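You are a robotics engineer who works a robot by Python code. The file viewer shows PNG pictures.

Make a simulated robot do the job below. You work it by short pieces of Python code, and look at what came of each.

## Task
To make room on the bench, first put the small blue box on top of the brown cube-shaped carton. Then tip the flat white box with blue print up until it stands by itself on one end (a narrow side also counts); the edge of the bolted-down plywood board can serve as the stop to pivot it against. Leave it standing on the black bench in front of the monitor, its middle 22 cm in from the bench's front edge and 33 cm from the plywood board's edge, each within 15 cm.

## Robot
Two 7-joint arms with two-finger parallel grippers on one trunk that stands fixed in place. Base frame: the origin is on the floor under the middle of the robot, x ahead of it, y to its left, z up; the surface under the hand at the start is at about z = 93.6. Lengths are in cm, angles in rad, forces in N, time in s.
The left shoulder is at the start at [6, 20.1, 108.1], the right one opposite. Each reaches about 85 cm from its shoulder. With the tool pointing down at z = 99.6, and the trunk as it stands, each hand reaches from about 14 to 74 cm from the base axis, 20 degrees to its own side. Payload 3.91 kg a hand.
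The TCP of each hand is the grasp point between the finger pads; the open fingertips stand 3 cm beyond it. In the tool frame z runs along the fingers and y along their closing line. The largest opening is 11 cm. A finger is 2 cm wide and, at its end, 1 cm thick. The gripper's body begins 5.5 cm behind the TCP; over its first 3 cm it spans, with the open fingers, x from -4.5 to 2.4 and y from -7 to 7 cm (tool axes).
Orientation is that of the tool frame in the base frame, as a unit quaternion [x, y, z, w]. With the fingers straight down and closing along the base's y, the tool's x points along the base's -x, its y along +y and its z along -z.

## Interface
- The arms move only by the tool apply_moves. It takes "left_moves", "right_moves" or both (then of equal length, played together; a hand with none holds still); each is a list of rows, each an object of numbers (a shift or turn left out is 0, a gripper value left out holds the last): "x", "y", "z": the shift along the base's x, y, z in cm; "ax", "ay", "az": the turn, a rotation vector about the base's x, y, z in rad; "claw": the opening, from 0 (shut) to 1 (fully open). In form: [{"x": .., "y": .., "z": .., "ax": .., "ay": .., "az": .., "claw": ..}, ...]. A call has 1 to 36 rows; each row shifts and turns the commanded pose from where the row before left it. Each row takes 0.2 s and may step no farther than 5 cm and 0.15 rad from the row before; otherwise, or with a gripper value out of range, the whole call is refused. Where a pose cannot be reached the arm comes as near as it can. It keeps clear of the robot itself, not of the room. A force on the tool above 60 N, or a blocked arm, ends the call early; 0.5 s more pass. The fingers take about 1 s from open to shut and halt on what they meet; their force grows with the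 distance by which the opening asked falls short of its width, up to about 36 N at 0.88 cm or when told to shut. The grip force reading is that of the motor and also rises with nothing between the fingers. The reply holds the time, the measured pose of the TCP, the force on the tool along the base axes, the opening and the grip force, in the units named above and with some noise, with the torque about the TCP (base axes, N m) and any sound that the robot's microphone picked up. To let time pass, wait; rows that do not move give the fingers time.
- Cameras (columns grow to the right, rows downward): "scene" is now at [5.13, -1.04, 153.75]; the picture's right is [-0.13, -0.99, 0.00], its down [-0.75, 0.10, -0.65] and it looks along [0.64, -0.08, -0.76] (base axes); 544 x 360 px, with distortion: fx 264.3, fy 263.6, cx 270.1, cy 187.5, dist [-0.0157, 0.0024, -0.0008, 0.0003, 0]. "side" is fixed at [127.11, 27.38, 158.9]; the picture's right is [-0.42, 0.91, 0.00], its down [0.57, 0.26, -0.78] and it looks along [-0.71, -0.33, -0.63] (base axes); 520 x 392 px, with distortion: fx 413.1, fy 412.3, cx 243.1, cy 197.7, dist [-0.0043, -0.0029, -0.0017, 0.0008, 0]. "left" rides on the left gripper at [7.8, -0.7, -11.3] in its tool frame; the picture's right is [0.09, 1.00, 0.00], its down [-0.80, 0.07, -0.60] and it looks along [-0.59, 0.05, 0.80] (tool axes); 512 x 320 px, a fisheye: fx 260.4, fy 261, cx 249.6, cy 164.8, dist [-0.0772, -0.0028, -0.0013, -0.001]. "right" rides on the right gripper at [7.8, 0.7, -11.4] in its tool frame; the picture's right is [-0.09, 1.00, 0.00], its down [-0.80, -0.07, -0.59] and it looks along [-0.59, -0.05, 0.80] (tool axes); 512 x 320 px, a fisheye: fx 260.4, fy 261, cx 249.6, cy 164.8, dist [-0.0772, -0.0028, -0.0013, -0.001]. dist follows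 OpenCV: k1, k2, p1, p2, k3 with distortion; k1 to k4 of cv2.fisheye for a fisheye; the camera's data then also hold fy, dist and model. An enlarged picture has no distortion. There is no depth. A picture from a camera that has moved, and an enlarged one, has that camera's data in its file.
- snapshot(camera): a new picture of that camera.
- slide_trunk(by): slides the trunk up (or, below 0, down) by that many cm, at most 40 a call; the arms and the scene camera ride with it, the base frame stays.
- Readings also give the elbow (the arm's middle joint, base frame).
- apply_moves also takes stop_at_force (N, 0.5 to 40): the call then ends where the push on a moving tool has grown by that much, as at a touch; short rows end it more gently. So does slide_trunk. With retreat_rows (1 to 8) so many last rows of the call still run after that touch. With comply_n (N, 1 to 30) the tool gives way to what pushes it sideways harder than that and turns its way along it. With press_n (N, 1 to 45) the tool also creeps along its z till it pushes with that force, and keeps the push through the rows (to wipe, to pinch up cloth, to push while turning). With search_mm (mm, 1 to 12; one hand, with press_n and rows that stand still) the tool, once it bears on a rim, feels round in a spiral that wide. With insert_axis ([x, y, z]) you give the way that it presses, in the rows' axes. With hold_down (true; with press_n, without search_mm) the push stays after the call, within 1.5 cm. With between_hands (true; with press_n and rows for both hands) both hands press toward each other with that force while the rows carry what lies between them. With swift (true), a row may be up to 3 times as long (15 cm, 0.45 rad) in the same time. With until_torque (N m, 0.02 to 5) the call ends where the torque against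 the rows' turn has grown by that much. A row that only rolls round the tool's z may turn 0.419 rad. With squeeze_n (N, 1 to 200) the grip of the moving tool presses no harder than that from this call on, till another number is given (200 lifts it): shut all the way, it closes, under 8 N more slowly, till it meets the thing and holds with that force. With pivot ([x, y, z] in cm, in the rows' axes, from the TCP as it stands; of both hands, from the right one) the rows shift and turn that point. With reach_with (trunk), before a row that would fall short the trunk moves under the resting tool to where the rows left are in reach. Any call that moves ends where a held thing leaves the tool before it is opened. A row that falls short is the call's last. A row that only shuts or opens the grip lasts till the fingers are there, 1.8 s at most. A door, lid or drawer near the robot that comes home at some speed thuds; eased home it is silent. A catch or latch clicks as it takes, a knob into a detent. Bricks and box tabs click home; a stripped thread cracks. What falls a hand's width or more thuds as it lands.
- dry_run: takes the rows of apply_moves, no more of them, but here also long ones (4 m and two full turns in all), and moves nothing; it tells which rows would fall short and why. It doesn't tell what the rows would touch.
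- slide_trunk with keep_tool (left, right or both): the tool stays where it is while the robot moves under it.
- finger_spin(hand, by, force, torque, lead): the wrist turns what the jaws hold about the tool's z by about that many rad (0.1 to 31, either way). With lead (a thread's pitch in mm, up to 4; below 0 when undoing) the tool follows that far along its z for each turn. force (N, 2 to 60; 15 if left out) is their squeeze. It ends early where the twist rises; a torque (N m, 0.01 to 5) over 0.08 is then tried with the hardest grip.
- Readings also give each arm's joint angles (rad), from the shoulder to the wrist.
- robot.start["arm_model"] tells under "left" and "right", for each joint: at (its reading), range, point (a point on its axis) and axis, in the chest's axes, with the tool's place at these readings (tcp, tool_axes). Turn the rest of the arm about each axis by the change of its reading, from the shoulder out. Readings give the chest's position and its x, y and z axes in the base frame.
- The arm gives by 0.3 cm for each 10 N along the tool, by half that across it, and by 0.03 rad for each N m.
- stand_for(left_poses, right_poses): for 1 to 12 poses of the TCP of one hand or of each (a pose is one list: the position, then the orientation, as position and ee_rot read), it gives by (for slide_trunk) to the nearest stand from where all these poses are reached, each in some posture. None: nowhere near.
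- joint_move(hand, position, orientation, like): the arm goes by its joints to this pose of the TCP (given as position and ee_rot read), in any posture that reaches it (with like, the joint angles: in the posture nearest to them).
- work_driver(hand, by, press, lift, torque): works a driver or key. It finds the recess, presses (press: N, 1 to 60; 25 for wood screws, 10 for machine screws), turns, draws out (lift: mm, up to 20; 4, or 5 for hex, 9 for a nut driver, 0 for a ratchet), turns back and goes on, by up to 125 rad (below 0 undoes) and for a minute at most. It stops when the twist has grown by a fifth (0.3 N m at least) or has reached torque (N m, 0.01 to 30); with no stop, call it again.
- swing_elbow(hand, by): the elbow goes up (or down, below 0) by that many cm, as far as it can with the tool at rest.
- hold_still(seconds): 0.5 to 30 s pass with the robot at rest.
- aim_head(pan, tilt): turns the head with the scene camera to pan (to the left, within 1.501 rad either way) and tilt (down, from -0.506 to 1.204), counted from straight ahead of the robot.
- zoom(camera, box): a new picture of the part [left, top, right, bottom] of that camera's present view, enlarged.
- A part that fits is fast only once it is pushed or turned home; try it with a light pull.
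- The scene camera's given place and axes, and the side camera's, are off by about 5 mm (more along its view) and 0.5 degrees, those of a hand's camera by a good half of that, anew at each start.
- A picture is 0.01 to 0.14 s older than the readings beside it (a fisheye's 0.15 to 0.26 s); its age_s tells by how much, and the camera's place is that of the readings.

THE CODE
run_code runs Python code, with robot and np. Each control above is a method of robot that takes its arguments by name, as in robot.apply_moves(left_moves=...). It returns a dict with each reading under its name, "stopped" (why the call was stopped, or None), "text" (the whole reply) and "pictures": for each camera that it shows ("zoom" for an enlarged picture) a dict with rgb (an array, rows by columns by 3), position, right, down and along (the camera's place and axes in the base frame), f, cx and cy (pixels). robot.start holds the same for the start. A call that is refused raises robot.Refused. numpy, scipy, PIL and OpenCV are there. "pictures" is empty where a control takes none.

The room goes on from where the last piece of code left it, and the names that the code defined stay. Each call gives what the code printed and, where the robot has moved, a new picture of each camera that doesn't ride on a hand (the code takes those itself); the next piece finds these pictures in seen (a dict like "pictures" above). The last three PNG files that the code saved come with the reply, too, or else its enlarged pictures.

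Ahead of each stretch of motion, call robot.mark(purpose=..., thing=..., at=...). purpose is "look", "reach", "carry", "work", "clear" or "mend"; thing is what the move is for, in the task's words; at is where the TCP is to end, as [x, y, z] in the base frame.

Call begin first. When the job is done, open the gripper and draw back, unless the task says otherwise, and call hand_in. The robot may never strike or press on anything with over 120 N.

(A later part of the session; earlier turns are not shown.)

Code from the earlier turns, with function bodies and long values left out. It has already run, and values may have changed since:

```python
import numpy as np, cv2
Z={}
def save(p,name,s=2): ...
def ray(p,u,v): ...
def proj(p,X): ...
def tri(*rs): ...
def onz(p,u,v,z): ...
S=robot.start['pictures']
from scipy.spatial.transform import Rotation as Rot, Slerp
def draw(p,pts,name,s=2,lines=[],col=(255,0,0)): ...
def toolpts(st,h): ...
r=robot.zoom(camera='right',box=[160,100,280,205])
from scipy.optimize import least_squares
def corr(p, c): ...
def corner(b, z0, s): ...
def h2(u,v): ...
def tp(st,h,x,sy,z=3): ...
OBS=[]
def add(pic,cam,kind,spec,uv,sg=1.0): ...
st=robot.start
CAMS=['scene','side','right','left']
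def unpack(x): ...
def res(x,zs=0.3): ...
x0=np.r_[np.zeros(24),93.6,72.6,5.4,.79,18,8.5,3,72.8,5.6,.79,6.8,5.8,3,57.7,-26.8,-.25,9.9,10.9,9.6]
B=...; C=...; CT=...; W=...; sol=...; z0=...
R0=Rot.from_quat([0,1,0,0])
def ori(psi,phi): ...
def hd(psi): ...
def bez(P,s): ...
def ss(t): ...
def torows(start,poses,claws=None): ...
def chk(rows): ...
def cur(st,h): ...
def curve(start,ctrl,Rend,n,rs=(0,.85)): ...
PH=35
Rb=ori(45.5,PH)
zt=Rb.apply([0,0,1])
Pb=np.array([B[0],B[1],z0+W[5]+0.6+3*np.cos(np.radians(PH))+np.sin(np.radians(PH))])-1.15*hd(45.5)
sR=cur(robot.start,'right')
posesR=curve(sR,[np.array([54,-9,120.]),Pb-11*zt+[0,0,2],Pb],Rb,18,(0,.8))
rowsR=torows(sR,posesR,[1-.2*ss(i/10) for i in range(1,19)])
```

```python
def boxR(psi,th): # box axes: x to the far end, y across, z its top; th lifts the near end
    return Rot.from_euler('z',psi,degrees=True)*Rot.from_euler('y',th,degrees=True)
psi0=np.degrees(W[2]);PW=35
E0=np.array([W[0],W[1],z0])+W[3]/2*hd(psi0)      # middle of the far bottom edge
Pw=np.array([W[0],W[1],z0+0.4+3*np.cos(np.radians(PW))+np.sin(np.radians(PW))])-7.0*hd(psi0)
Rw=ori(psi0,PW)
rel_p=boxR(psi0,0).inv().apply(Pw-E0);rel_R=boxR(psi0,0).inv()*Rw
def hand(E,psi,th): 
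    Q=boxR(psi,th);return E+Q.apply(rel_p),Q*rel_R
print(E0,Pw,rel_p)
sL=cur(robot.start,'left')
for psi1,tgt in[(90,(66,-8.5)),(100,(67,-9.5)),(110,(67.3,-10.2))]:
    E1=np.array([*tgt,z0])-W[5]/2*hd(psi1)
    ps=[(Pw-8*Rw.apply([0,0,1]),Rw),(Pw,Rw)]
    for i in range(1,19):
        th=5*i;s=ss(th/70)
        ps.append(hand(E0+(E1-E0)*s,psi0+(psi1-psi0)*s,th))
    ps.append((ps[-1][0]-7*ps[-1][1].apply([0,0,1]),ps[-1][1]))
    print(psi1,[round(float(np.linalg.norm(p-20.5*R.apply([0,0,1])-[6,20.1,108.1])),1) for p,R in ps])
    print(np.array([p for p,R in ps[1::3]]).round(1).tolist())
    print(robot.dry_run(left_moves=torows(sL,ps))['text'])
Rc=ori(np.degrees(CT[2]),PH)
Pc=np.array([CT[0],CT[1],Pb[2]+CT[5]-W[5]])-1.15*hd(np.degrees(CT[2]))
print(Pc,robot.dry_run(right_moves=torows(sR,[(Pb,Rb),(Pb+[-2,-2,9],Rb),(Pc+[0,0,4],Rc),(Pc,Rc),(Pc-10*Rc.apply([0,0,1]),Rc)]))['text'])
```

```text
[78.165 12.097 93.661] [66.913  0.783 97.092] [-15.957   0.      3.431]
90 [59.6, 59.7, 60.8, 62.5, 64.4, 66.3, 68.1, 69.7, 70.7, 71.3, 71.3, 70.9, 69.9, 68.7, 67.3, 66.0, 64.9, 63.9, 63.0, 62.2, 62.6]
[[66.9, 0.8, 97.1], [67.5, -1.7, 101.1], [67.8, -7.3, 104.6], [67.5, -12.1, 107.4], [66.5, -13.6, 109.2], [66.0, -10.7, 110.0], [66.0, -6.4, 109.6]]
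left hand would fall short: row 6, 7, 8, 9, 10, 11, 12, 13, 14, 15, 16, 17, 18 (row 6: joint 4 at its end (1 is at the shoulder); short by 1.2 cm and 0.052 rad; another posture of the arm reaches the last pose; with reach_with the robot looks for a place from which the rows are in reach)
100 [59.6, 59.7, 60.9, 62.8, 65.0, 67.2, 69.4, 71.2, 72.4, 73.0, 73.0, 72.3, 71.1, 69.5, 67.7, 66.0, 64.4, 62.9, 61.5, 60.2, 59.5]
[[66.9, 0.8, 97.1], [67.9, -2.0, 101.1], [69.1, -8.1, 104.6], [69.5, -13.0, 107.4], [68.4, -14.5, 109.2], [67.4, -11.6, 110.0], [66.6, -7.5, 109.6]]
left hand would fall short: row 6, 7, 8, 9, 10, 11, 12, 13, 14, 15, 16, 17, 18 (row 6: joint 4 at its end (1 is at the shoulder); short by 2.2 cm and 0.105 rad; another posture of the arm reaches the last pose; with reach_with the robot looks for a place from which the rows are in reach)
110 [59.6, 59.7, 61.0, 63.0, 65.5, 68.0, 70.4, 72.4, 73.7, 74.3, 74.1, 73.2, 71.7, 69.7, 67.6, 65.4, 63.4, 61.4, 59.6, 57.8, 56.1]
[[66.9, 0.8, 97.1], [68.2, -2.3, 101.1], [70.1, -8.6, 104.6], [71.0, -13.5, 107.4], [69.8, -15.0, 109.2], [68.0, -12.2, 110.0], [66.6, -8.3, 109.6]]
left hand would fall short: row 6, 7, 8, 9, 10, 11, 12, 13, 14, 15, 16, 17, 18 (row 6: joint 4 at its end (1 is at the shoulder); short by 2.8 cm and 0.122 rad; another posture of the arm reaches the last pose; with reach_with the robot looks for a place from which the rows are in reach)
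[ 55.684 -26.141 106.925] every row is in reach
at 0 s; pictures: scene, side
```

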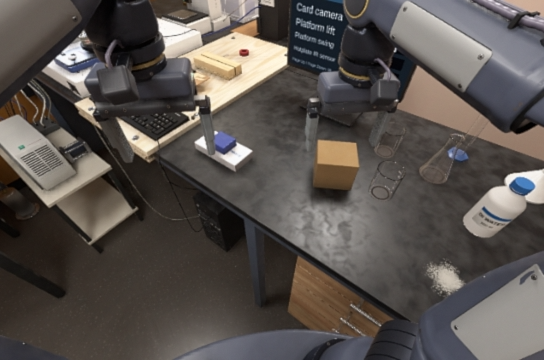

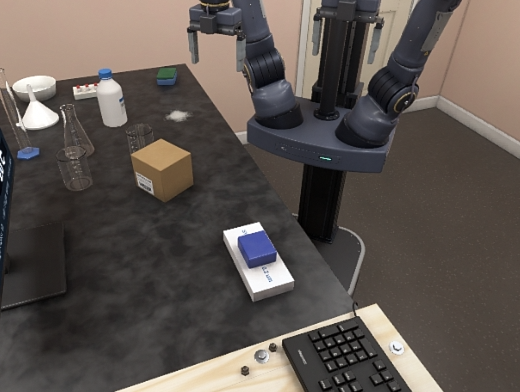

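```python
sc=corr(S['scene'],C['scene']);sd_=corr(S['side'],C['side'])
F=np.array([onz(sc,*p,z0) for p in [(160,157),(250,217),(300,249),(400,312)]]+[onz(sd_,*p,z0) for p in [(355,302),(300,222),(240,142),(188,66)]])[:,:2]
Bd=np.array([onz(corr(Z['sc_b1'],C['scene']),*p,z0) for p in [(152,276),(250,215),(385,125)]]+[onz(corr(Z['sd_board'],C['side']),*p,z0+1.9) for p in [(420,199),(245,259),(0,343)]])[:,:2]
U=np.linalg.svd(F-F.mean(0))[2][0];U*=-np.sign(U[0]);V=np.array([-U[1],U[0]]);V*=np.sign(V[0])
O=U*(Bd@U).mean()+V*(F@V).mean()
def uv(p): p=np.array(p)[...,:2]-O; return np.stack([p@U,p@V],-1)
print(U,V,O,uv(F)[:,1],uv(Bd)[:,0],'white',uv(W[:2]),'target',O+33*U+22*V)
from scipy.optimize import minimize
SH=np.array([6,20.1,108.1])
def setgrasp(phi,l=-6.1):
    global Pw,Rw,rel_p,rel_R
    f=np.radians(phi)
    Pw=np.array([W[0],W[1],z0+0.4+3*np.cos(f)+np.sin(f)])+(l-1.9*np.sin(f))*hd(psi0);Rw=ori(psi0,phi)
    rel_p=boxR(psi0,0).inv().apply(Pw-E0);rel_R=boxR(psi0,0).inv()*Rw
def tippath(x,T):
    # t in 0..1: the edge slides until t=TS and then stays; the angle runs to 90
    out=[]
    for t in T:
        s=min(t/TS,1)
        E=bez([E0[:2],E0[:2],x[0:2],x[2:4],x[4:6],x[4:6]],s)
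        psi=bez([psi0,psi0,x[6],x[7],x[8],x[8]],s)
        th=bez([0,0,x[9],x[10],90,90],t)
        out.append((np.r_[E,z0],float(psi),float(th)))
    return out
T=np.linspace(0,1,25);TS=.7
def ev(x):
    pa=tippath(x,T);H=[hand(*a) for a in pa]
    P=np.array([h[0] for h in H]);Wr=np.array([p-20.5*R.apply([0,0,1]) for p,R in H])
    vmin=np.array([min(uv(E+k*4.2*hd(ps+90))[1] for k in(1,-1)) for E,ps,th in pa])
    fin=uv(pa[-1][0]+W[5]/2*hd(pa[-1][1]))
    return pa,P,Wr,vmin,fin
def cost(x):
    pa,P,Wr,vmin,fin=ev(x);d=np.linalg.norm(Wr-SH,axis=1)
    return (np.diff(P,2,axis=0)**2).sum()*6+(np.diff(Wr,2,axis=0)**2).sum()*3+(np.diff(P,axis=0)**2).sum()*.3+.3*((fin-[33,22])**2).sum()+30*(np.maximum(d-62.3,0)**2).sum()+3*(np.maximum(8-vmin,0)**2).sum()+.004*(x[8]-psi0)**2+.02*(np.diff([a[2] for a in pa],2)**2).sum()+.1*(np.diff([a[1] for a in pa],2)**2).sum()
SOL={}
for phi in(15,20,25,35):
    setgrasp(phi)
    o=minimize(cost,np.array([70,5,64,-3,64,-8,50,80,100,30,65.]),method='L-BFGS-B',options={'maxiter':60});SOL[phi]=o.x
    pa,P,Wr,vmin,fin=ev(o.x)
    print(phi,round(o.fun,1),o.x.round(1),'fin',fin,'vmin',vmin.min().round(1),'dmax',np.linalg.norm(Wr-SH,axis=1).max().round(1))
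    for i in range(0,25,3): print('   ',uv(pa[i][0]).round(1),round(pa[i][1]),round(pa[i][2]),P[i].round(1),uv(P[i]).round(1))
```

```text
[-0.705 -0.709] [ 0.709 -0.705] [74.901 28.866] [-0.086 -0.251 -0.05   0.411  0.164 -0.293  0.412 -0.307] [ 0.004  0.239 -0.017 -0.066 -0.079 -0.08 ] white [18.554 14.127] target [ 67.254 -10.051]
15 49.6 [68.8  2.6 54.4  2.3 61.8 -9.7 39.1 68.1 76.5 41.4 72.4] fin [35.433 17.123] vmin 7.6 dmax 62.5
    [ 9.6 14.1] 45 0 [67.2  1.1 97.2] [25.1 14.1]
    [13.  13.8] 45 6 [64.8 -0.8 98.7] [28.1 13.8]
    [20.2 12.5] 49 19 [ 60.7  -4.5 102. ] [33.7 13.4]
    [27.6 11.7] 58 35 [ 58.2  -8.1 105.6] [38.  14.1]
    [33.3 13.2] 69 52 [ 58.4 -10.3 108.2] [39.4 15.9]
    [36.2 16.7] 75 68 [ 60.6 -11.1 109.4] [38.4 18. ]
    [36.6 17.8] 76 80 [ 61.9  -9.  109.6] [36.  17.5]
    [36.6 17.8] 76 87 [ 62.4  -6.9 109.4] [34.2 16.4]
    [36.6 17.8] 76 90 [ 62.6  -6.2 109.2] [33.6 16. ]
20 49.2 [70.4  2.9 53.2  2.1 61.5 -9.6 40.3 64.3 76.6 45.3 73.7] fin [35.6   16.931] vmin 7.6 dmax 62.4
    [ 9.6 14.1] 45 0 [67.1  1.  97.2] [25.3 14.1]
    [12.8 13.9] 45 6 [65.  -0.8 98.8] [28.  13.9]
    [19.9 12.7] 49 20 [ 61.   -4.4 102.3] [33.4 13.5]
    [27.6 11.7] 58 37 [ 58.2  -7.7 106. ] [37.8 13.9]
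    [33.5 13. ] 68 54 [ 58.1 -10.  108.5] [39.4 15.5]
    [36.4 16.5] 75 69 [ 60.3 -10.8 109.6] [38.4 17.6]
    [36.8 17.6] 77 80 [ 61.7  -8.8 109.7] [36.  17.2]
    [36.8 17.6] 77 88 [ 62.2  -6.8 109.5] [34.3 16.1]
    [36.8 17.6] 77 90 [ 62.3  -6.2 109.4] [33.7 15.8]
25 50.1 [72.1  2.6 52.6  2.7 61.2 -9.4 37.9 63.1 76.4 46.8 74.9] fin [35.682 16.52 ] vmin 7.6 dmax 62.4
    [ 9.6 14.1] 45 0 [67.   0.9 97.2] [25.5 14.1]
    [12.6 14.1] 45 6 [65.1 -0.9 98.9] [28. 14.]
    [19.6 13. ] 48 20 [ 61.2  -4.3 102.5] [33.2 13.6]
    [27.4 11.7] 56 38 [ 58.2  -7.5 106.2] [37.5 13.8]
    [33.4 12.7] 67 55 [ 57.9  -9.6 108.7] [39.2 15. ]
    [36.5 16. ] 75 70 [ 60.  -10.4 109.8] [38.4 17.1]
    [36.8 17.2] 76 81 [ 61.4  -8.5 109.9] [36.  16.7]
    [36.8 17.2] 76 88 [ 61.8  -6.6 109.7] [34.4 15.7]
    [36.8 17.2] 76 90 [ 62.   -6.  109.5] [33.8 15.4]
35 52.8 [74.7  2.7 51.4  2.8 60.5 -9.3 35.7 60.  76.4 51.9 78.9] fin [36.046 15.972] vmin 7.6 dmax 62.4
    [ 9.6 14.1] 45 0 [66.8  0.6 97.1] [25.7 14.1]
    [12.3 14.4] 44 7 [65.2 -0.9 99. ] [27.9 14.1]
    [19.1 13.4] 47 22 [ 61.5  -4.  102.9] [32.8 13.7]
    [27.2 11.8] 55 40 [ 58.3  -7.  106.7] [37.1 13.5]
    [33.7 12.4] 66 58 [ 57.6  -8.9 109.1] [39.  14.4]
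    [36.8 15.5] 75 72 [ 59.5  -9.8 110.1] [38.3 16.3]
    [37.2 16.7] 76 82 [ 60.8  -8.1 110.1] [36.1 16. ]
    [37.2 16.7] 76 88 [ 61.2  -6.5 109.9] [34.7 15.2]
    [37.2 16.7] 76 90 [ 61.3  -6.  109.8] [34.3 14.9]
at 0 s; pictures: none, as the robot has not moved
```

```python
robot.mark(purpose='reach',thing='small blue box',at=Pb.round(1).tolist())
r1=robot.apply_moves(right_moves=rowsR)
print(r1['text']);print(Pb,Rb.as_quat())
cmdR=posesR[-1]
Z['sd_g1']=robot.zoom(camera='side',box=[200,185,330,305])['pictures']['zoom']
Z['r_g1']=robot.snapshot(camera='right')['pictures']['right']
Z['sc_g1']=robot.zoom(camera='scene',box=[180,100,290,180])['pictures']['zoom']
def boxpts(b,z): return [corner(b,z,(i,j,k)) for i in(1,-1) for j in(1,-1) for k in(0,1)]
BL=[(0,1),(2,3),(4,5),(6,7),(0,2),(1,3),(4,6),(5,7),(0,4),(1,5),(2,6),(3,7)]
def fingerpts(st,h): return [tp(st,h,x,s) for x in(1,-1) for s in(1,-1)]
for k,c,n in[('sd_g1','side','a.png'),('r_g1','right','b.png'),('sc_g1','scene','c.png')]:
    draw(corr(Z[k],C[c]),boxpts(W,z0)+boxpts(B,z0+W[5])+fingerpts(r1,'right'),n)
```

```text
time: 4.8
left_position: [36.37, 10.24, 128.77]
left_ee_rot: [-0.001, 1.0, 0.0, -0.001]
left_wrist_force: [0.5, -0.3, 0.2]
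left_wrist_torque: [0.0, 0.0, -0.03]
left_gripper_width: 11.03
left_gripper_force: 0.0
left_joint angles: [-0.679, 0.213, -0.017, 1.285, -0.283, 1.855, 0.611]
left_elbow: [11.31, 27.35, 140.66]
right_position: [71.08, 4.85, 100.14]
right_ee_rot: [-0.369, 0.88, 0.118, 0.276]
right_wrist_force: [0.1, -1.3, -0.3]
right_wrist_torque: [0.05, -0.03, -0.01]
right_gripper_width: 8.78
right_gripper_force: 0.1
right_joint angles: [-0.319, 1.136, -0.009, 0.81, -0.023, 0.77, -0.541]
right_elbow: [35.04, -15.93, 124.78]
right joints allow a turn about the tool's z of: [3.84, -2.793]
trunk travel left (down, up): [-52.5, 6.5]
chest position: [0.29, -0.01, 108.19]
chest axes: [[1.0, 0.0, -0.0022], [0.0, 1.0, -0.0004], [0.0022, 0.0004, 1.0]]
head pan, tilt: [-0.127, 0.862]
[ 71.046   4.895 100.016] [-0.369  0.88   0.116  0.277]
at 5 s; pictures: scene, side, a.png, b.png, c.png
```

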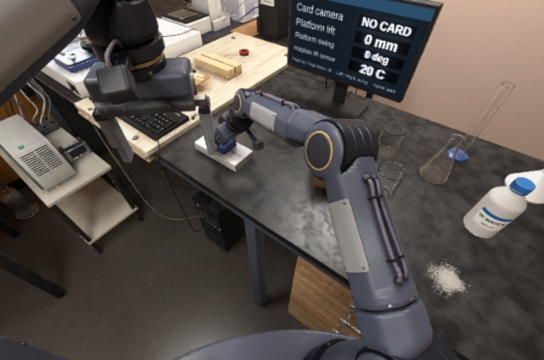

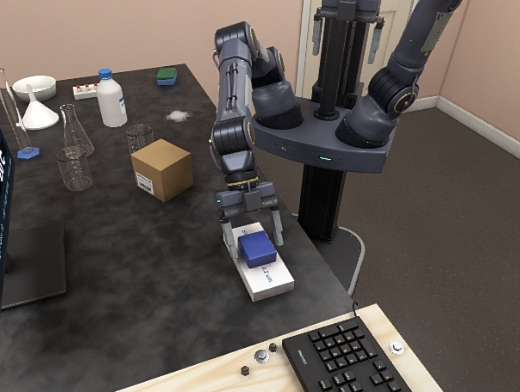

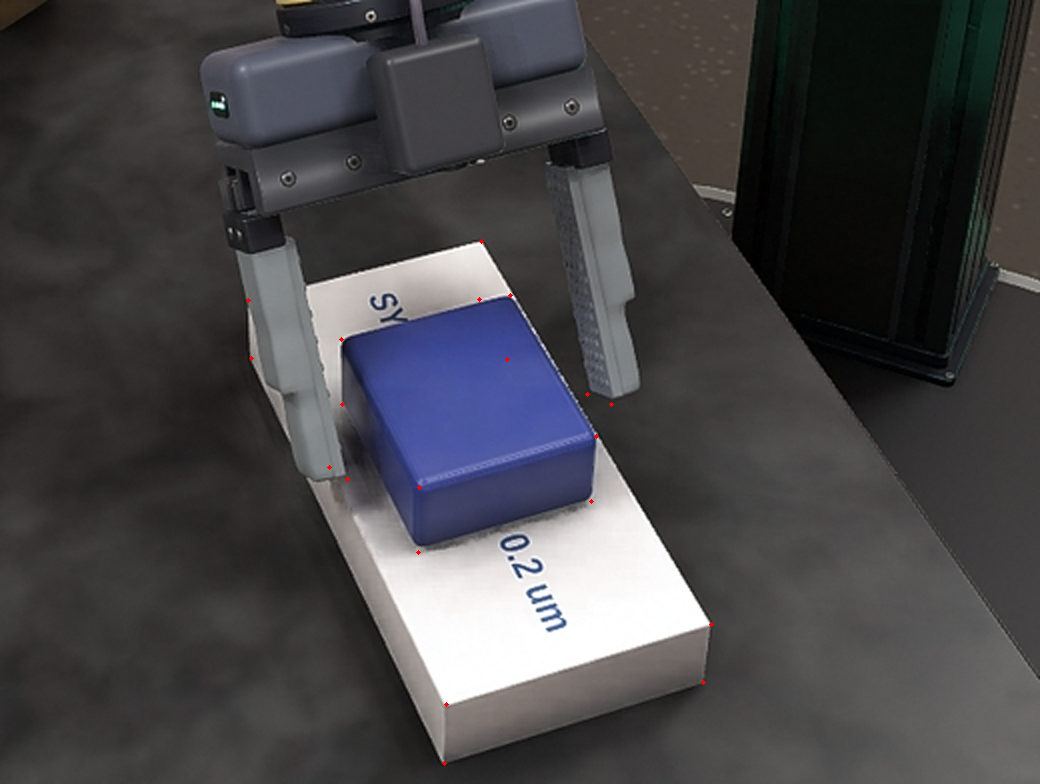

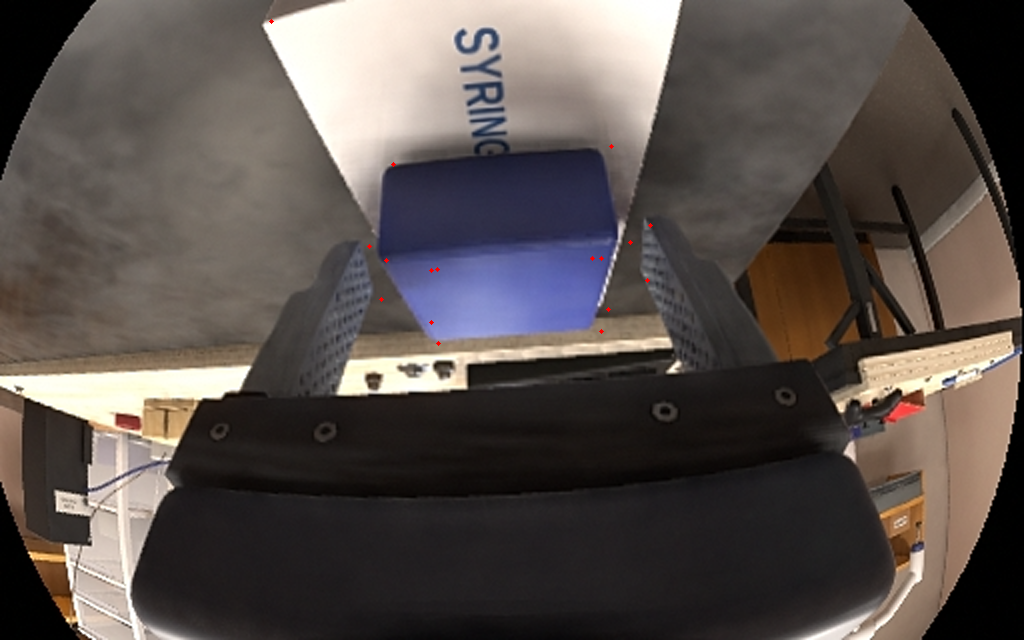

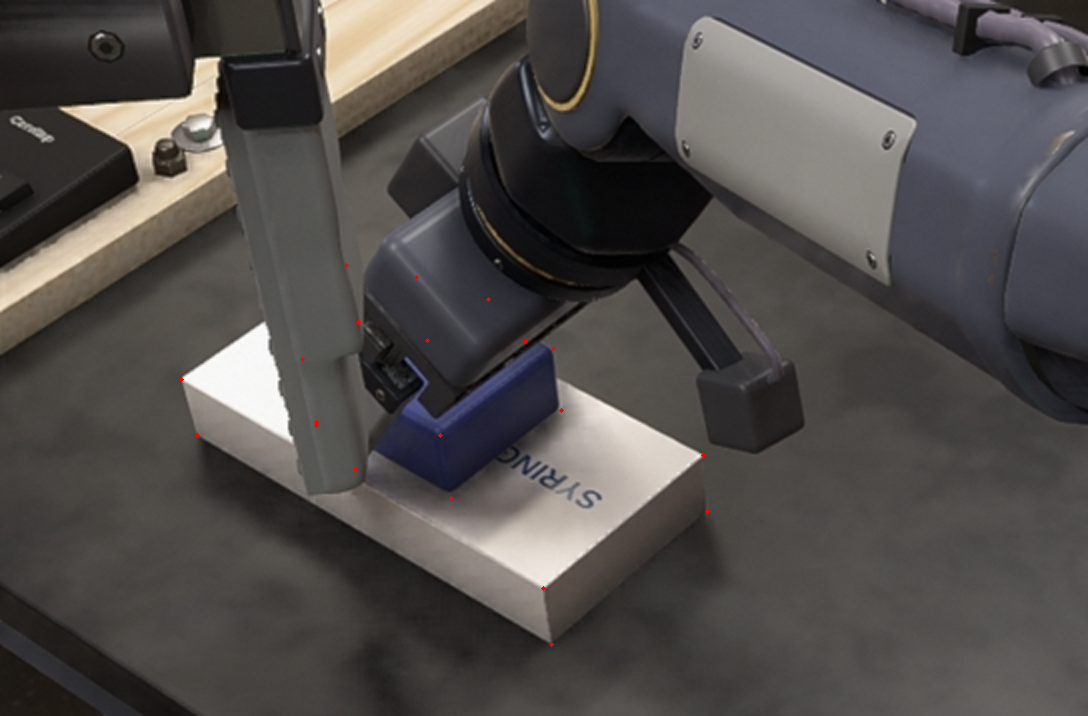

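```python
r2=robot.apply_moves(right_moves=[{'claw':0}],squeeze_n=12)
print({k:r2[k] for k in('stopped','right_position','right_gripper_width','right_gripper_force','right_wrist_force')})
assert 5.2<r2['right_gripper_width']<6.1
posesC=curve(cmdR,[Pb+[-1,-1,11],Pc+[5,10,6],Pc+[0,0,7],Pc+[0,0,.9]],Rc,17,(.1,.88))
rowsC=torows(cmdR,posesC);print(chk(rowsC));print(np.array([p for p,_ in posesC]).round(1).tolist())
d=robot.dry_run(right_moves=rowsC)['text'];print(d)
assert 'every row' in d
robot.mark(purpose='carry',thing='small blue box onto the brown carton',at=Pc.round(1).tolist())
r3=robot.apply_moves(right_moves=rowsC);cmdR=posesC[-1]
print(r3['text'])
Z['sd_c1']=robot.zoom(camera='side',box=[105,100,225,210])['pictures']['zoom']
Z['r_c1']=robot.snapshot(camera='right')['pictures']['right']
for k,c,n in[('sd_c1','side','a.png'),('r_c1','right','b.png')]:
    draw(corr(Z[k],C[c]),boxpts(CT,z0)+[[CT[0],CT[1],z0+CT[5]]],n)
```

```text
{'stopped': None, 'right_position': [71.1, 4.85, 100.17], 'right_gripper_width': 5.93, 'right_gripper_force': 9.6, 'right_wrist_force': [0.1, 0.2, 0.2]}
(17, np.float64(4.64), np.float64(0.119))
[[71.0, 4.8, 100.4], [70.8, 4.6, 101.6], [70.4, 3.9, 103.3], [69.6, 2.4, 105.2], [68.5, 0.1, 107.1], [66.9, -3.1, 108.8], [65.1, -6.8, 110.2], [63.1, -10.9, 111.2], [61.2, -14.9, 111.8], [59.4, -18.5, 112.0], [58.0, -21.4, 111.8], [56.9, -23.6, 111.3], [56.3, -25.0, 110.5], [55.9, -25.7, 109.6], [55.7, -26.1, 108.7], [55.7, -26.1, 108.1], [55.7, -26.1, 107.8]]
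every row is in reach
time: 11.3
left_position: [36.29, 10.16, 128.78]
left_ee_rot: [-0.001, 1.0, 0.0, -0.001]
left_wrist_force: [-0.2, -0.4, -0.9]
left_wrist_torque: [0.0, -0.02, -0.01]
left_gripper_width: 11.03
left_gripper_force: 0.0
left_joint angles: [-0.677, 0.213, -0.019, 1.283, -0.283, 1.854, 0.609]
left_elbow: [11.71, 27.37, 140.47]
right_position: [55.74, -26.32, 107.81]
right_ee_rot: [0.123, 0.946, -0.039, 0.297]
right_wrist_force: [0.3, 1.4, 0.2]
right_wrist_torque: [-0.01, -0.03, -0.02]
right_gripper_width: 5.93
right_gripper_force: 10.0
right_joint angles: [-0.686, 0.431, -0.798, 1.749, -0.342, 0.48, 0.443]
right_elbow: [16.94, -22.36, 139.89]
right joints allow a turn about the tool's z of: [3.665, -3.84]
trunk travel left (down, up): [-52.5, 6.5]
chest position: [0.17, 0.03, 108.12]
chest axes: [[1.0, 0.0, -0.0016], [0.0, 1.0, 0.0001], [0.0016, -0.0001, 1.0]]
head pan, tilt: [-0.127, 0.862]
at 11 s; pictures: scene, side, a.png, b.png
```

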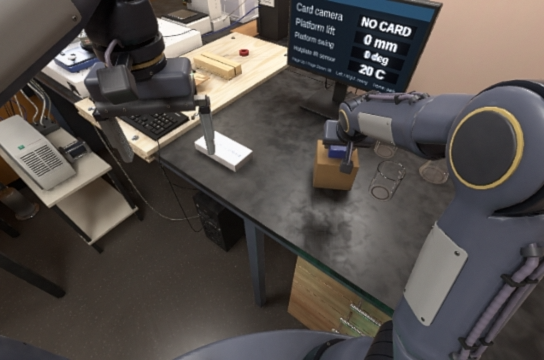

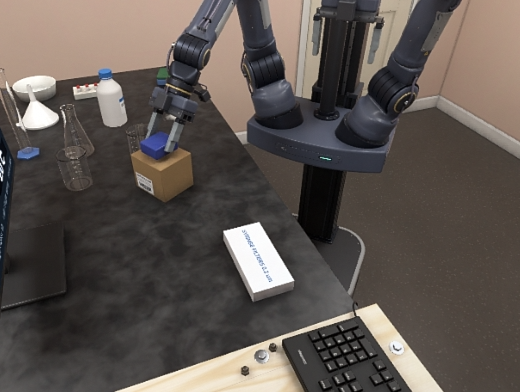

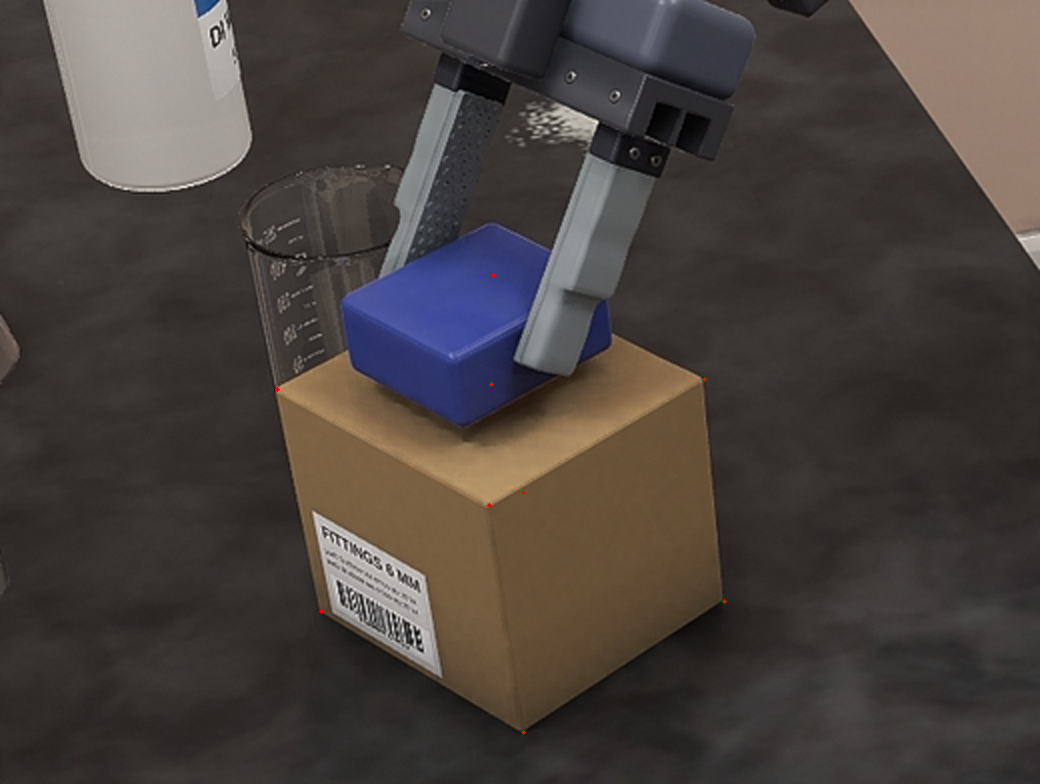

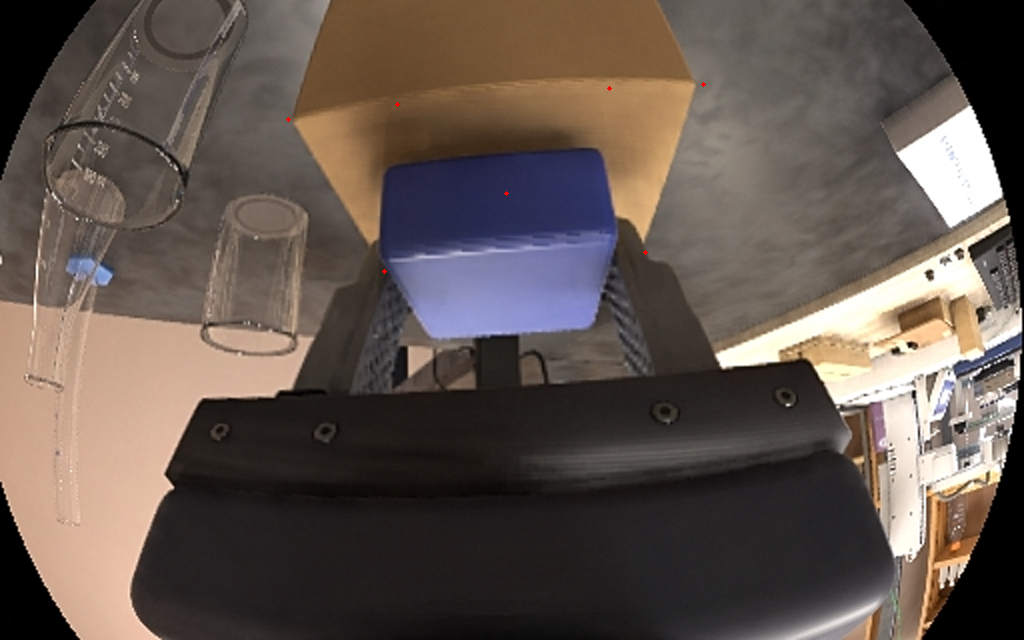

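```python
r4=robot.apply_moves(right_moves=[{'z':-.25}]*2+[{'z':-.15}]*6,stop_at_force=2.5)
print({k:r4[k] for k in('stopped','right_position','right_ee_rot','right_gripper_width','right_gripper_force','right_wrist_force','right_wrist_torque')})
Z['sd_c2']=robot.zoom(camera='side',box=[120,110,205,180])['pictures']['zoom']
```

```text
{'stopped': "stopped in row 6 (right hand): the force on the tool changed by as much as was asked; the commanded pose now lies on the row's line, as far along as the tool got", 'right_position': [55.76, -26.11, 107.07], 'right_ee_rot': [0.123, 0.946, -0.039, 0.297], 'right_gripper_width': 5.93, 'right_gripper_force': 10.4, 'right_wrist_force': [0.6, 0.4, -0.3], 'right_wrist_torque': [-0.01, -0.02, -0.03]}
at 13 s; pictures: scene, side, 035_zoom.png
```

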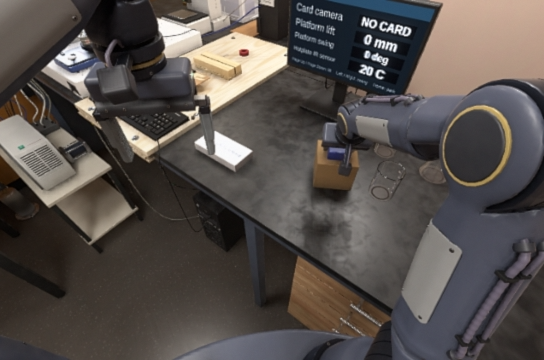

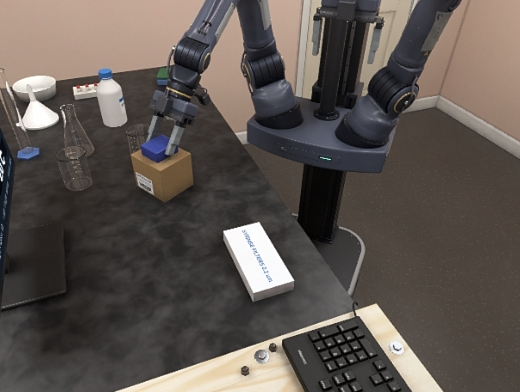

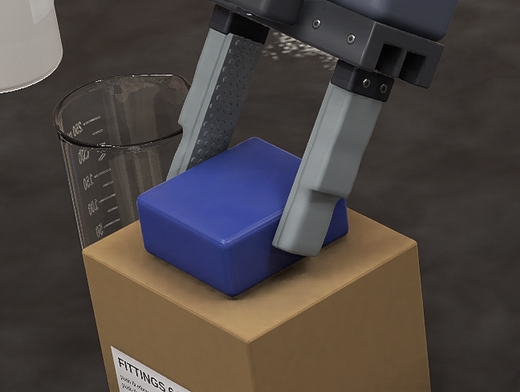

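```python
s=cur(r4,'right');zt=Rc.apply([0,0,1])
Pend=np.array([42,-33,121.])
posesO=curve(s,[s[0]-6*zt+[0,0,2],np.array([46,-28,118.]),Pend],ori(-15,25),10,(.2,1))
rowsO=[{'claw':.8}]+torows(s,posesO);print(chk(rowsO))
d=robot.dry_run(right_moves=rowsO)['text'];print(d);assert 'every row' in d
robot.mark(purpose='clear',thing='small blue box',at=Pend.tolist())
r5=robot.apply_moves(right_moves=rowsO)
print(r5['text'])
Z['sd_c3']=robot.zoom(camera='side',box=[105,110,225,210])['pictures']['zoom']
Z['sd_w2']=robot.zoom(camera='side',box=[205,215,315,305])['pictures']['zoom']
Z['sc_w2']=robot.zoom(camera='scene',box=[185,122,265,177])['pictures']['zoom']
draw(corr(Z['sd_c3'],C['side']),boxpts(CT,z0),'a.png',1)
draw(corr(Z['sd_w2'],C['side']),boxpts(W,z0),'b.png')
draw(corr(Z['sc_w2'],C['scene']),boxpts(W,z0),'c.png')
```

```text
(11, np.float64(3.18), np.float64(0.032))
every row is in reach
time: 16.6
left_position: [36.3, 10.11, 128.78]
left_ee_rot: [-0.001, 1.0, 0.0, -0.001]
left_wrist_force: [0.5, 0.2, 0.6]
left_wrist_torque: [-0.02, 0.0, 0.01]
left_gripper_width: 11.03
left_gripper_force: 0.1
left_joint angles: [-0.675, 0.216, -0.019, 1.281, -0.283, 1.854, 0.607]
left_elbow: [11.71, 27.37, 140.47]
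right_position: [42.03, -33.06, 120.87]
right_ee_rot: [0.128, 0.967, -0.03, 0.217]
right_wrist_force: [-0.4, -0.5, 0.0]
right_wrist_torque: [0.01, -0.03, -0.02]
right_gripper_width: 8.77
right_gripper_force: 0.3
right_joint angles: [-1.0, -0.175, -0.82, 1.696, -0.668, 1.23, 0.469]
right_elbow: [2.69, -36.17, 137.51]
right joints allow a turn about the tool's z of: [2.618, -3.84]
trunk travel left (down, up): [-52.5, 6.5]
chest position: [0.12, -0.02, 108.12]
chest axes: [[1.0, 0.0, -0.0011], [0.0, 1.0, 0.0005], [0.0011, -0.0005, 1.0]]
head pan, tilt: [-0.127, 0.862]
at 17 s; pictures: scene, side, a.png, b.png, c.png
```

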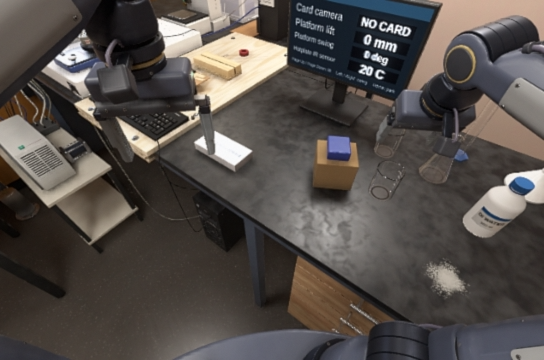

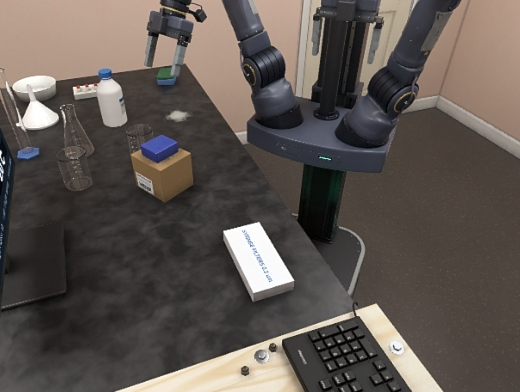

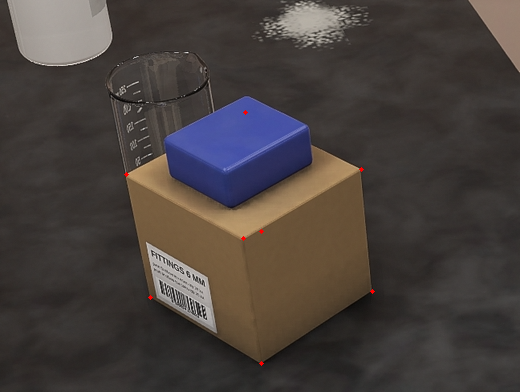

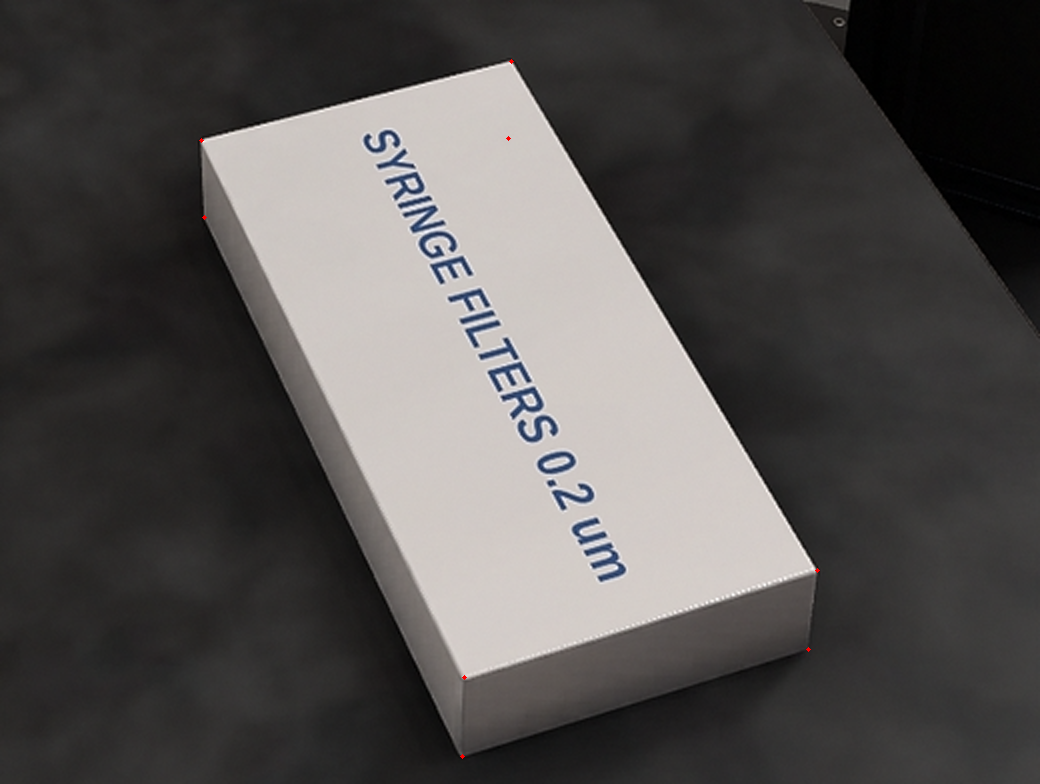

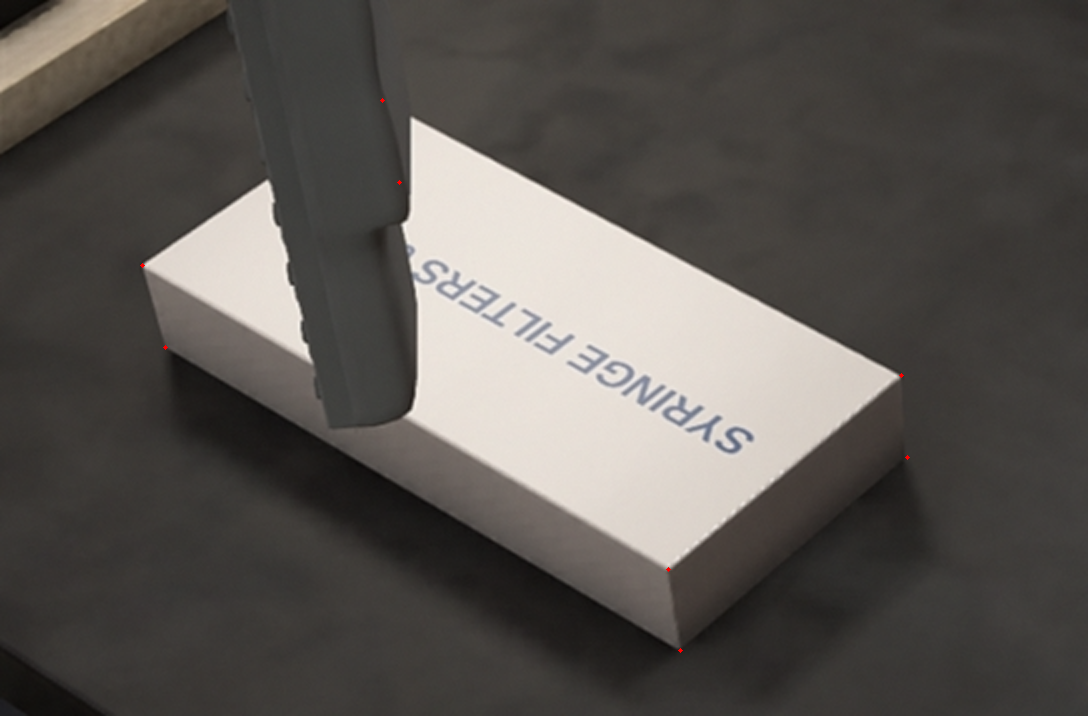

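```python
def cost(x):
    pa,P,Wr,vmin,fin=ev(x);d=np.linalg.norm(Wr-SH,axis=1)
    return (np.diff(P,2,axis=0)**2).sum()*6+(np.diff(Wr,2,axis=0)**2).sum()*3+(np.diff(P,axis=0)**2).sum()*.3+1.0*((fin-[33,22])**2).sum()+30*(np.maximum(d-62.6,0)**2).sum()+3*(np.maximum(8-vmin,0)**2).sum()+.003*(x[8]-psi0)**2+.02*(np.diff([a[2] for a in pa],2)**2).sum()+.1*(np.diff([a[1] for a in pa],2)**2).sum()
PW=20;setgrasp(PW,-6.1)
o=minimize(cost,SOL[20],method='L-BFGS-B',options={'maxiter':80});XT=o.x
pa,P,Wr,vmin,fin=ev(XT)
print(XT.round(1),'fin',fin,'vmin',vmin.min().round(1),Pw,rel_p)
for i in range(25): print(i,uv(pa[i][0]).round(1),round(pa[i][1]),round(pa[i][2]),P[i].round(1),Wr[i].round(1),np.linalg.norm(Wr[i]-SH).round(1))
sL=cur(r5,'left');ztw=Rw.apply([0,0,1])
posesL=curve(sL,[np.array([50,4,122.]),Pw-12*ztw+[0,0,1],Pw-5*ztw,Pw],Rw,18,(0,.7))
rowsL=torows(sL,posesL);print(chk(rowsL));print(np.array([p for p,_ in posesL]).round(1).tolist())
H=[hand(*a) for a in pa[1:]]
print(chk(torows((Pw,Rw),H)))
print(robot.dry_run(left_moves=rowsL)['text'])
print(robot.dry_run(left_moves=torows(sL,posesL[2::3]+H+[(H[-1][0]-8*H[-1][1].apply([0,0,1]),H[-1][1])]))['text'])
```

```text
[ 67.8   2.9  50.5   0.6  65.2 -11.   46.5  68.7  87.8  53.1  81.8] fin [34.076 20.311] vmin 7.5 [67.089  0.96  97.222] [-15.707  -0.      3.561]
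0 [ 9.6 14.1] 45 0 [67.1  1.  97.2] [ 62.1  -4.  116.5] 61.7
1 [10.1 14.1] 45 1 [66.8  0.7 97.5] [ 62.1  -4.1 116.8] 61.7
2 [11.3 13.9] 46 3 [66.  -0.  98.1] [ 61.8  -4.3 117.7] 61.7
3 [13.2 13.6] 46 7 [64.8 -1.1 99.1] [ 61.6  -4.5 119. ] 61.7
4 [15.6 13.1] 48 11 [ 63.4  -2.3 100.3] [ 61.4  -4.6 120.5] 61.9
5 [18.2 12.6] 50 17 [ 62.   -3.6 101.6] [ 61.2  -4.5 122.1] 62.1
6 [21.  12.1] 53 23 [ 60.7  -5.  103. ] [ 61.3  -4.2 123.5] 62.3
7 [23.7 11.7] 56 29 [ 59.7  -6.2 104.3] [ 61.5  -3.6 124.6] 62.5
8 [26.3 11.6] 59 35 [ 59.   -7.3 105.6] [ 61.7  -2.7 125.4] 62.7
9 [28.7 11.8] 63 41 [ 58.8  -8.2 106.7] [ 62.1  -1.6 125.8] 62.7
10 [30.8 12.3] 68 47 [ 58.9  -9.  107.6] [ 62.5  -0.3 125.8] 62.6
11 [32.4 13.2] 72 53 [ 59.4  -9.7 108.4] [ 62.9   1.1 125.5] 62.5
12 [33.7 14.6] 76 59 [ 60.3 -10.2 109. ] [ 63.4   2.3 124.9] 62.4
13 [34.5 16.2] 80 64 [ 61.4 -10.6 109.4] [ 63.9   3.5 124. ] 62.3
14 [35. 18.] 83 69 [ 62.7 -10.9 109.6] [ 64.6   4.5 123. ] 62.4
15 [35.1 19.6] 86 73 [ 64.  -11.  109.7] [ 65.2   5.4 122. ] 62.6
16 [35.1 20.9] 87 77 [ 65.  -10.8 109.8] [ 65.8   6.4 120.9] 62.6
17 [35.1 21.2] 88 80 [ 65.3 -10.1 109.7] [ 66.    7.7 119.9] 62.4
18 [35.1 21.2] 88 83 [ 65.3  -9.3 109.7] [ 66.    9.  118.9] 62.0
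19 [35.1 21.2] 88 85 [ 65.3  -8.7 109.6] [ 66.1   9.9 118.1] 61.7
20 [35.1 21.2] 88 87 [ 65.4  -8.2 109.5] [ 66.1  10.7 117.5] 61.5
21 [35.1 21.2] 88 88 [ 65.4  -7.8 109.5] [ 66.1  11.2 117. ] 61.4
22 [35.1 21.2] 88 89 [ 65.4  -7.6 109.4] [ 66.1  11.6 116.6] 61.3
23 [35.1 21.2] 88 90 [ 65.4  -7.5 109.4] [ 66.1  11.8 116.4] 61.3
24 [35.1 21.2] 88 90 [ 65.4  -7.4 109.4] [ 66.1  11.8 116.4] 61.3
(18, np.float64(4.72), np.float64(0.102))
[[36.8, 9.9, 128.5], [38.2, 9.3, 127.8], [40.4, 8.3, 126.6], [43.2, 7.1, 124.9], [46.4, 5.7, 122.7], [49.9, 4.3, 120.1], [53.4, 2.9, 117.2], [56.7, 1.8, 114.2], [59.5, 0.9, 111.2], [61.8, 0.3, 108.3], [63.6, 0.0, 105.6], [64.9, 0.0, 103.3], [65.8, 0.1, 101.4], [66.3, 0.4, 99.9], [66.7, 0.6, 98.7], [66.9, 0.8, 97.9], [67.0, 0.9, 97.4], [67.1, 1.0, 97.2]]
(24, np.float64(2.34), np.float64(0.131))
every row is in reach
every row is in reach
at 17 s; pictures: scene, side
```

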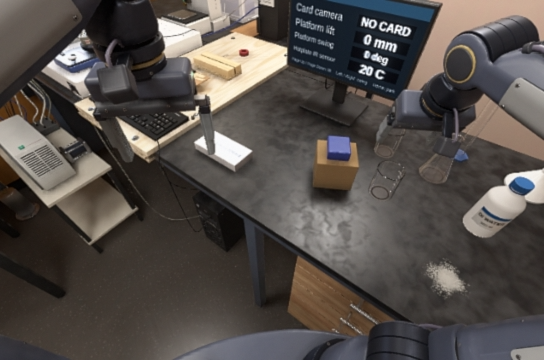

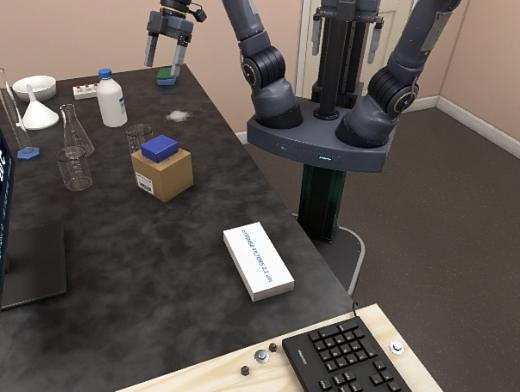

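```python
robot.mark(purpose='reach',thing='flat white box with blue print',at=Pw.round(1).tolist())
r6=robot.apply_moves(left_moves=rowsL+[{}]*2)
print(r6['text']);print(Pw,Rw.as_quat(),(cur(r6,'left')[1]*Rw.inv()).as_rotvec())
cmdL=posesL[-1]
Z['sd_g2']=robot.zoom(camera='side',box=[200,185,330,305])['pictures']['zoom']
Z['l_g2']=robot.snapshot(camera='left')['pictures']['left']
Z['sc_g2']=robot.zoom(camera='scene',box=[180,100,290,180])['pictures']['zoom']
for k,c,n in[('sd_g2','side','a.png'),('l_g2','left','b.png'),('sc_g2','scene','c.png')]:
    draw(corr(Z[k],C[c]),boxpts(W,z0)+fingerpts(r6,'left'),n)
```

```text
time: 21.4
left_position: [67.05, 0.83, 97.2]
left_ee_rot: [-0.376, 0.91, 0.069, 0.161]
left_wrist_force: [0.1, 0.2, -0.1]
left_mean force: [-0.28, -0.07, -0.16]
left_wrist_torque: [-0.03, -0.01, -0.01]
left_gripper_width: 11.03
left_gripper_force: 0.0
left_joint angles: [-0.51, 1.267, -0.255, 0.661, -0.426, 1.26, 1.307]
left_elbow: [34.46, 8.75, 123.05]
right_position: [42.1, -32.92, 120.82]
right_ee_rot: [0.128, 0.967, -0.03, 0.217]
right_wrist_force: [0.6, -0.3, -0.3]
right_mean force: [-0.11, -0.04, -0.22]
right_wrist_torque: [0.0, 0.03, -0.03]
right_gripper_width: 8.77
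right_gripper_force: 0.1
right_joint angles: [-0.998, -0.178, -0.815, 1.702, -0.674, 1.232, 0.475]
right_elbow: [2.78, -36.51, 137.48]
left joints allow a turn about the tool's z of: [4.363, -1.745]
trunk travel left (down, up): [-52.5, 6.5]
chest position: [0.3, -0.18, 108.12]
chest axes: [[1.0, 0.0, -0.0019], [0.0, 1.0, 0.0011], [0.0019, -0.0011, 1.0]]
head pan, tilt: [-0.127, 0.862]
[67.089  0.96  97.222] [-0.378  0.909  0.067  0.16 ] [ 0.005  0.001 -0.004]
at 21 s; pictures: scene, side, a.png, b.png, c.png
```

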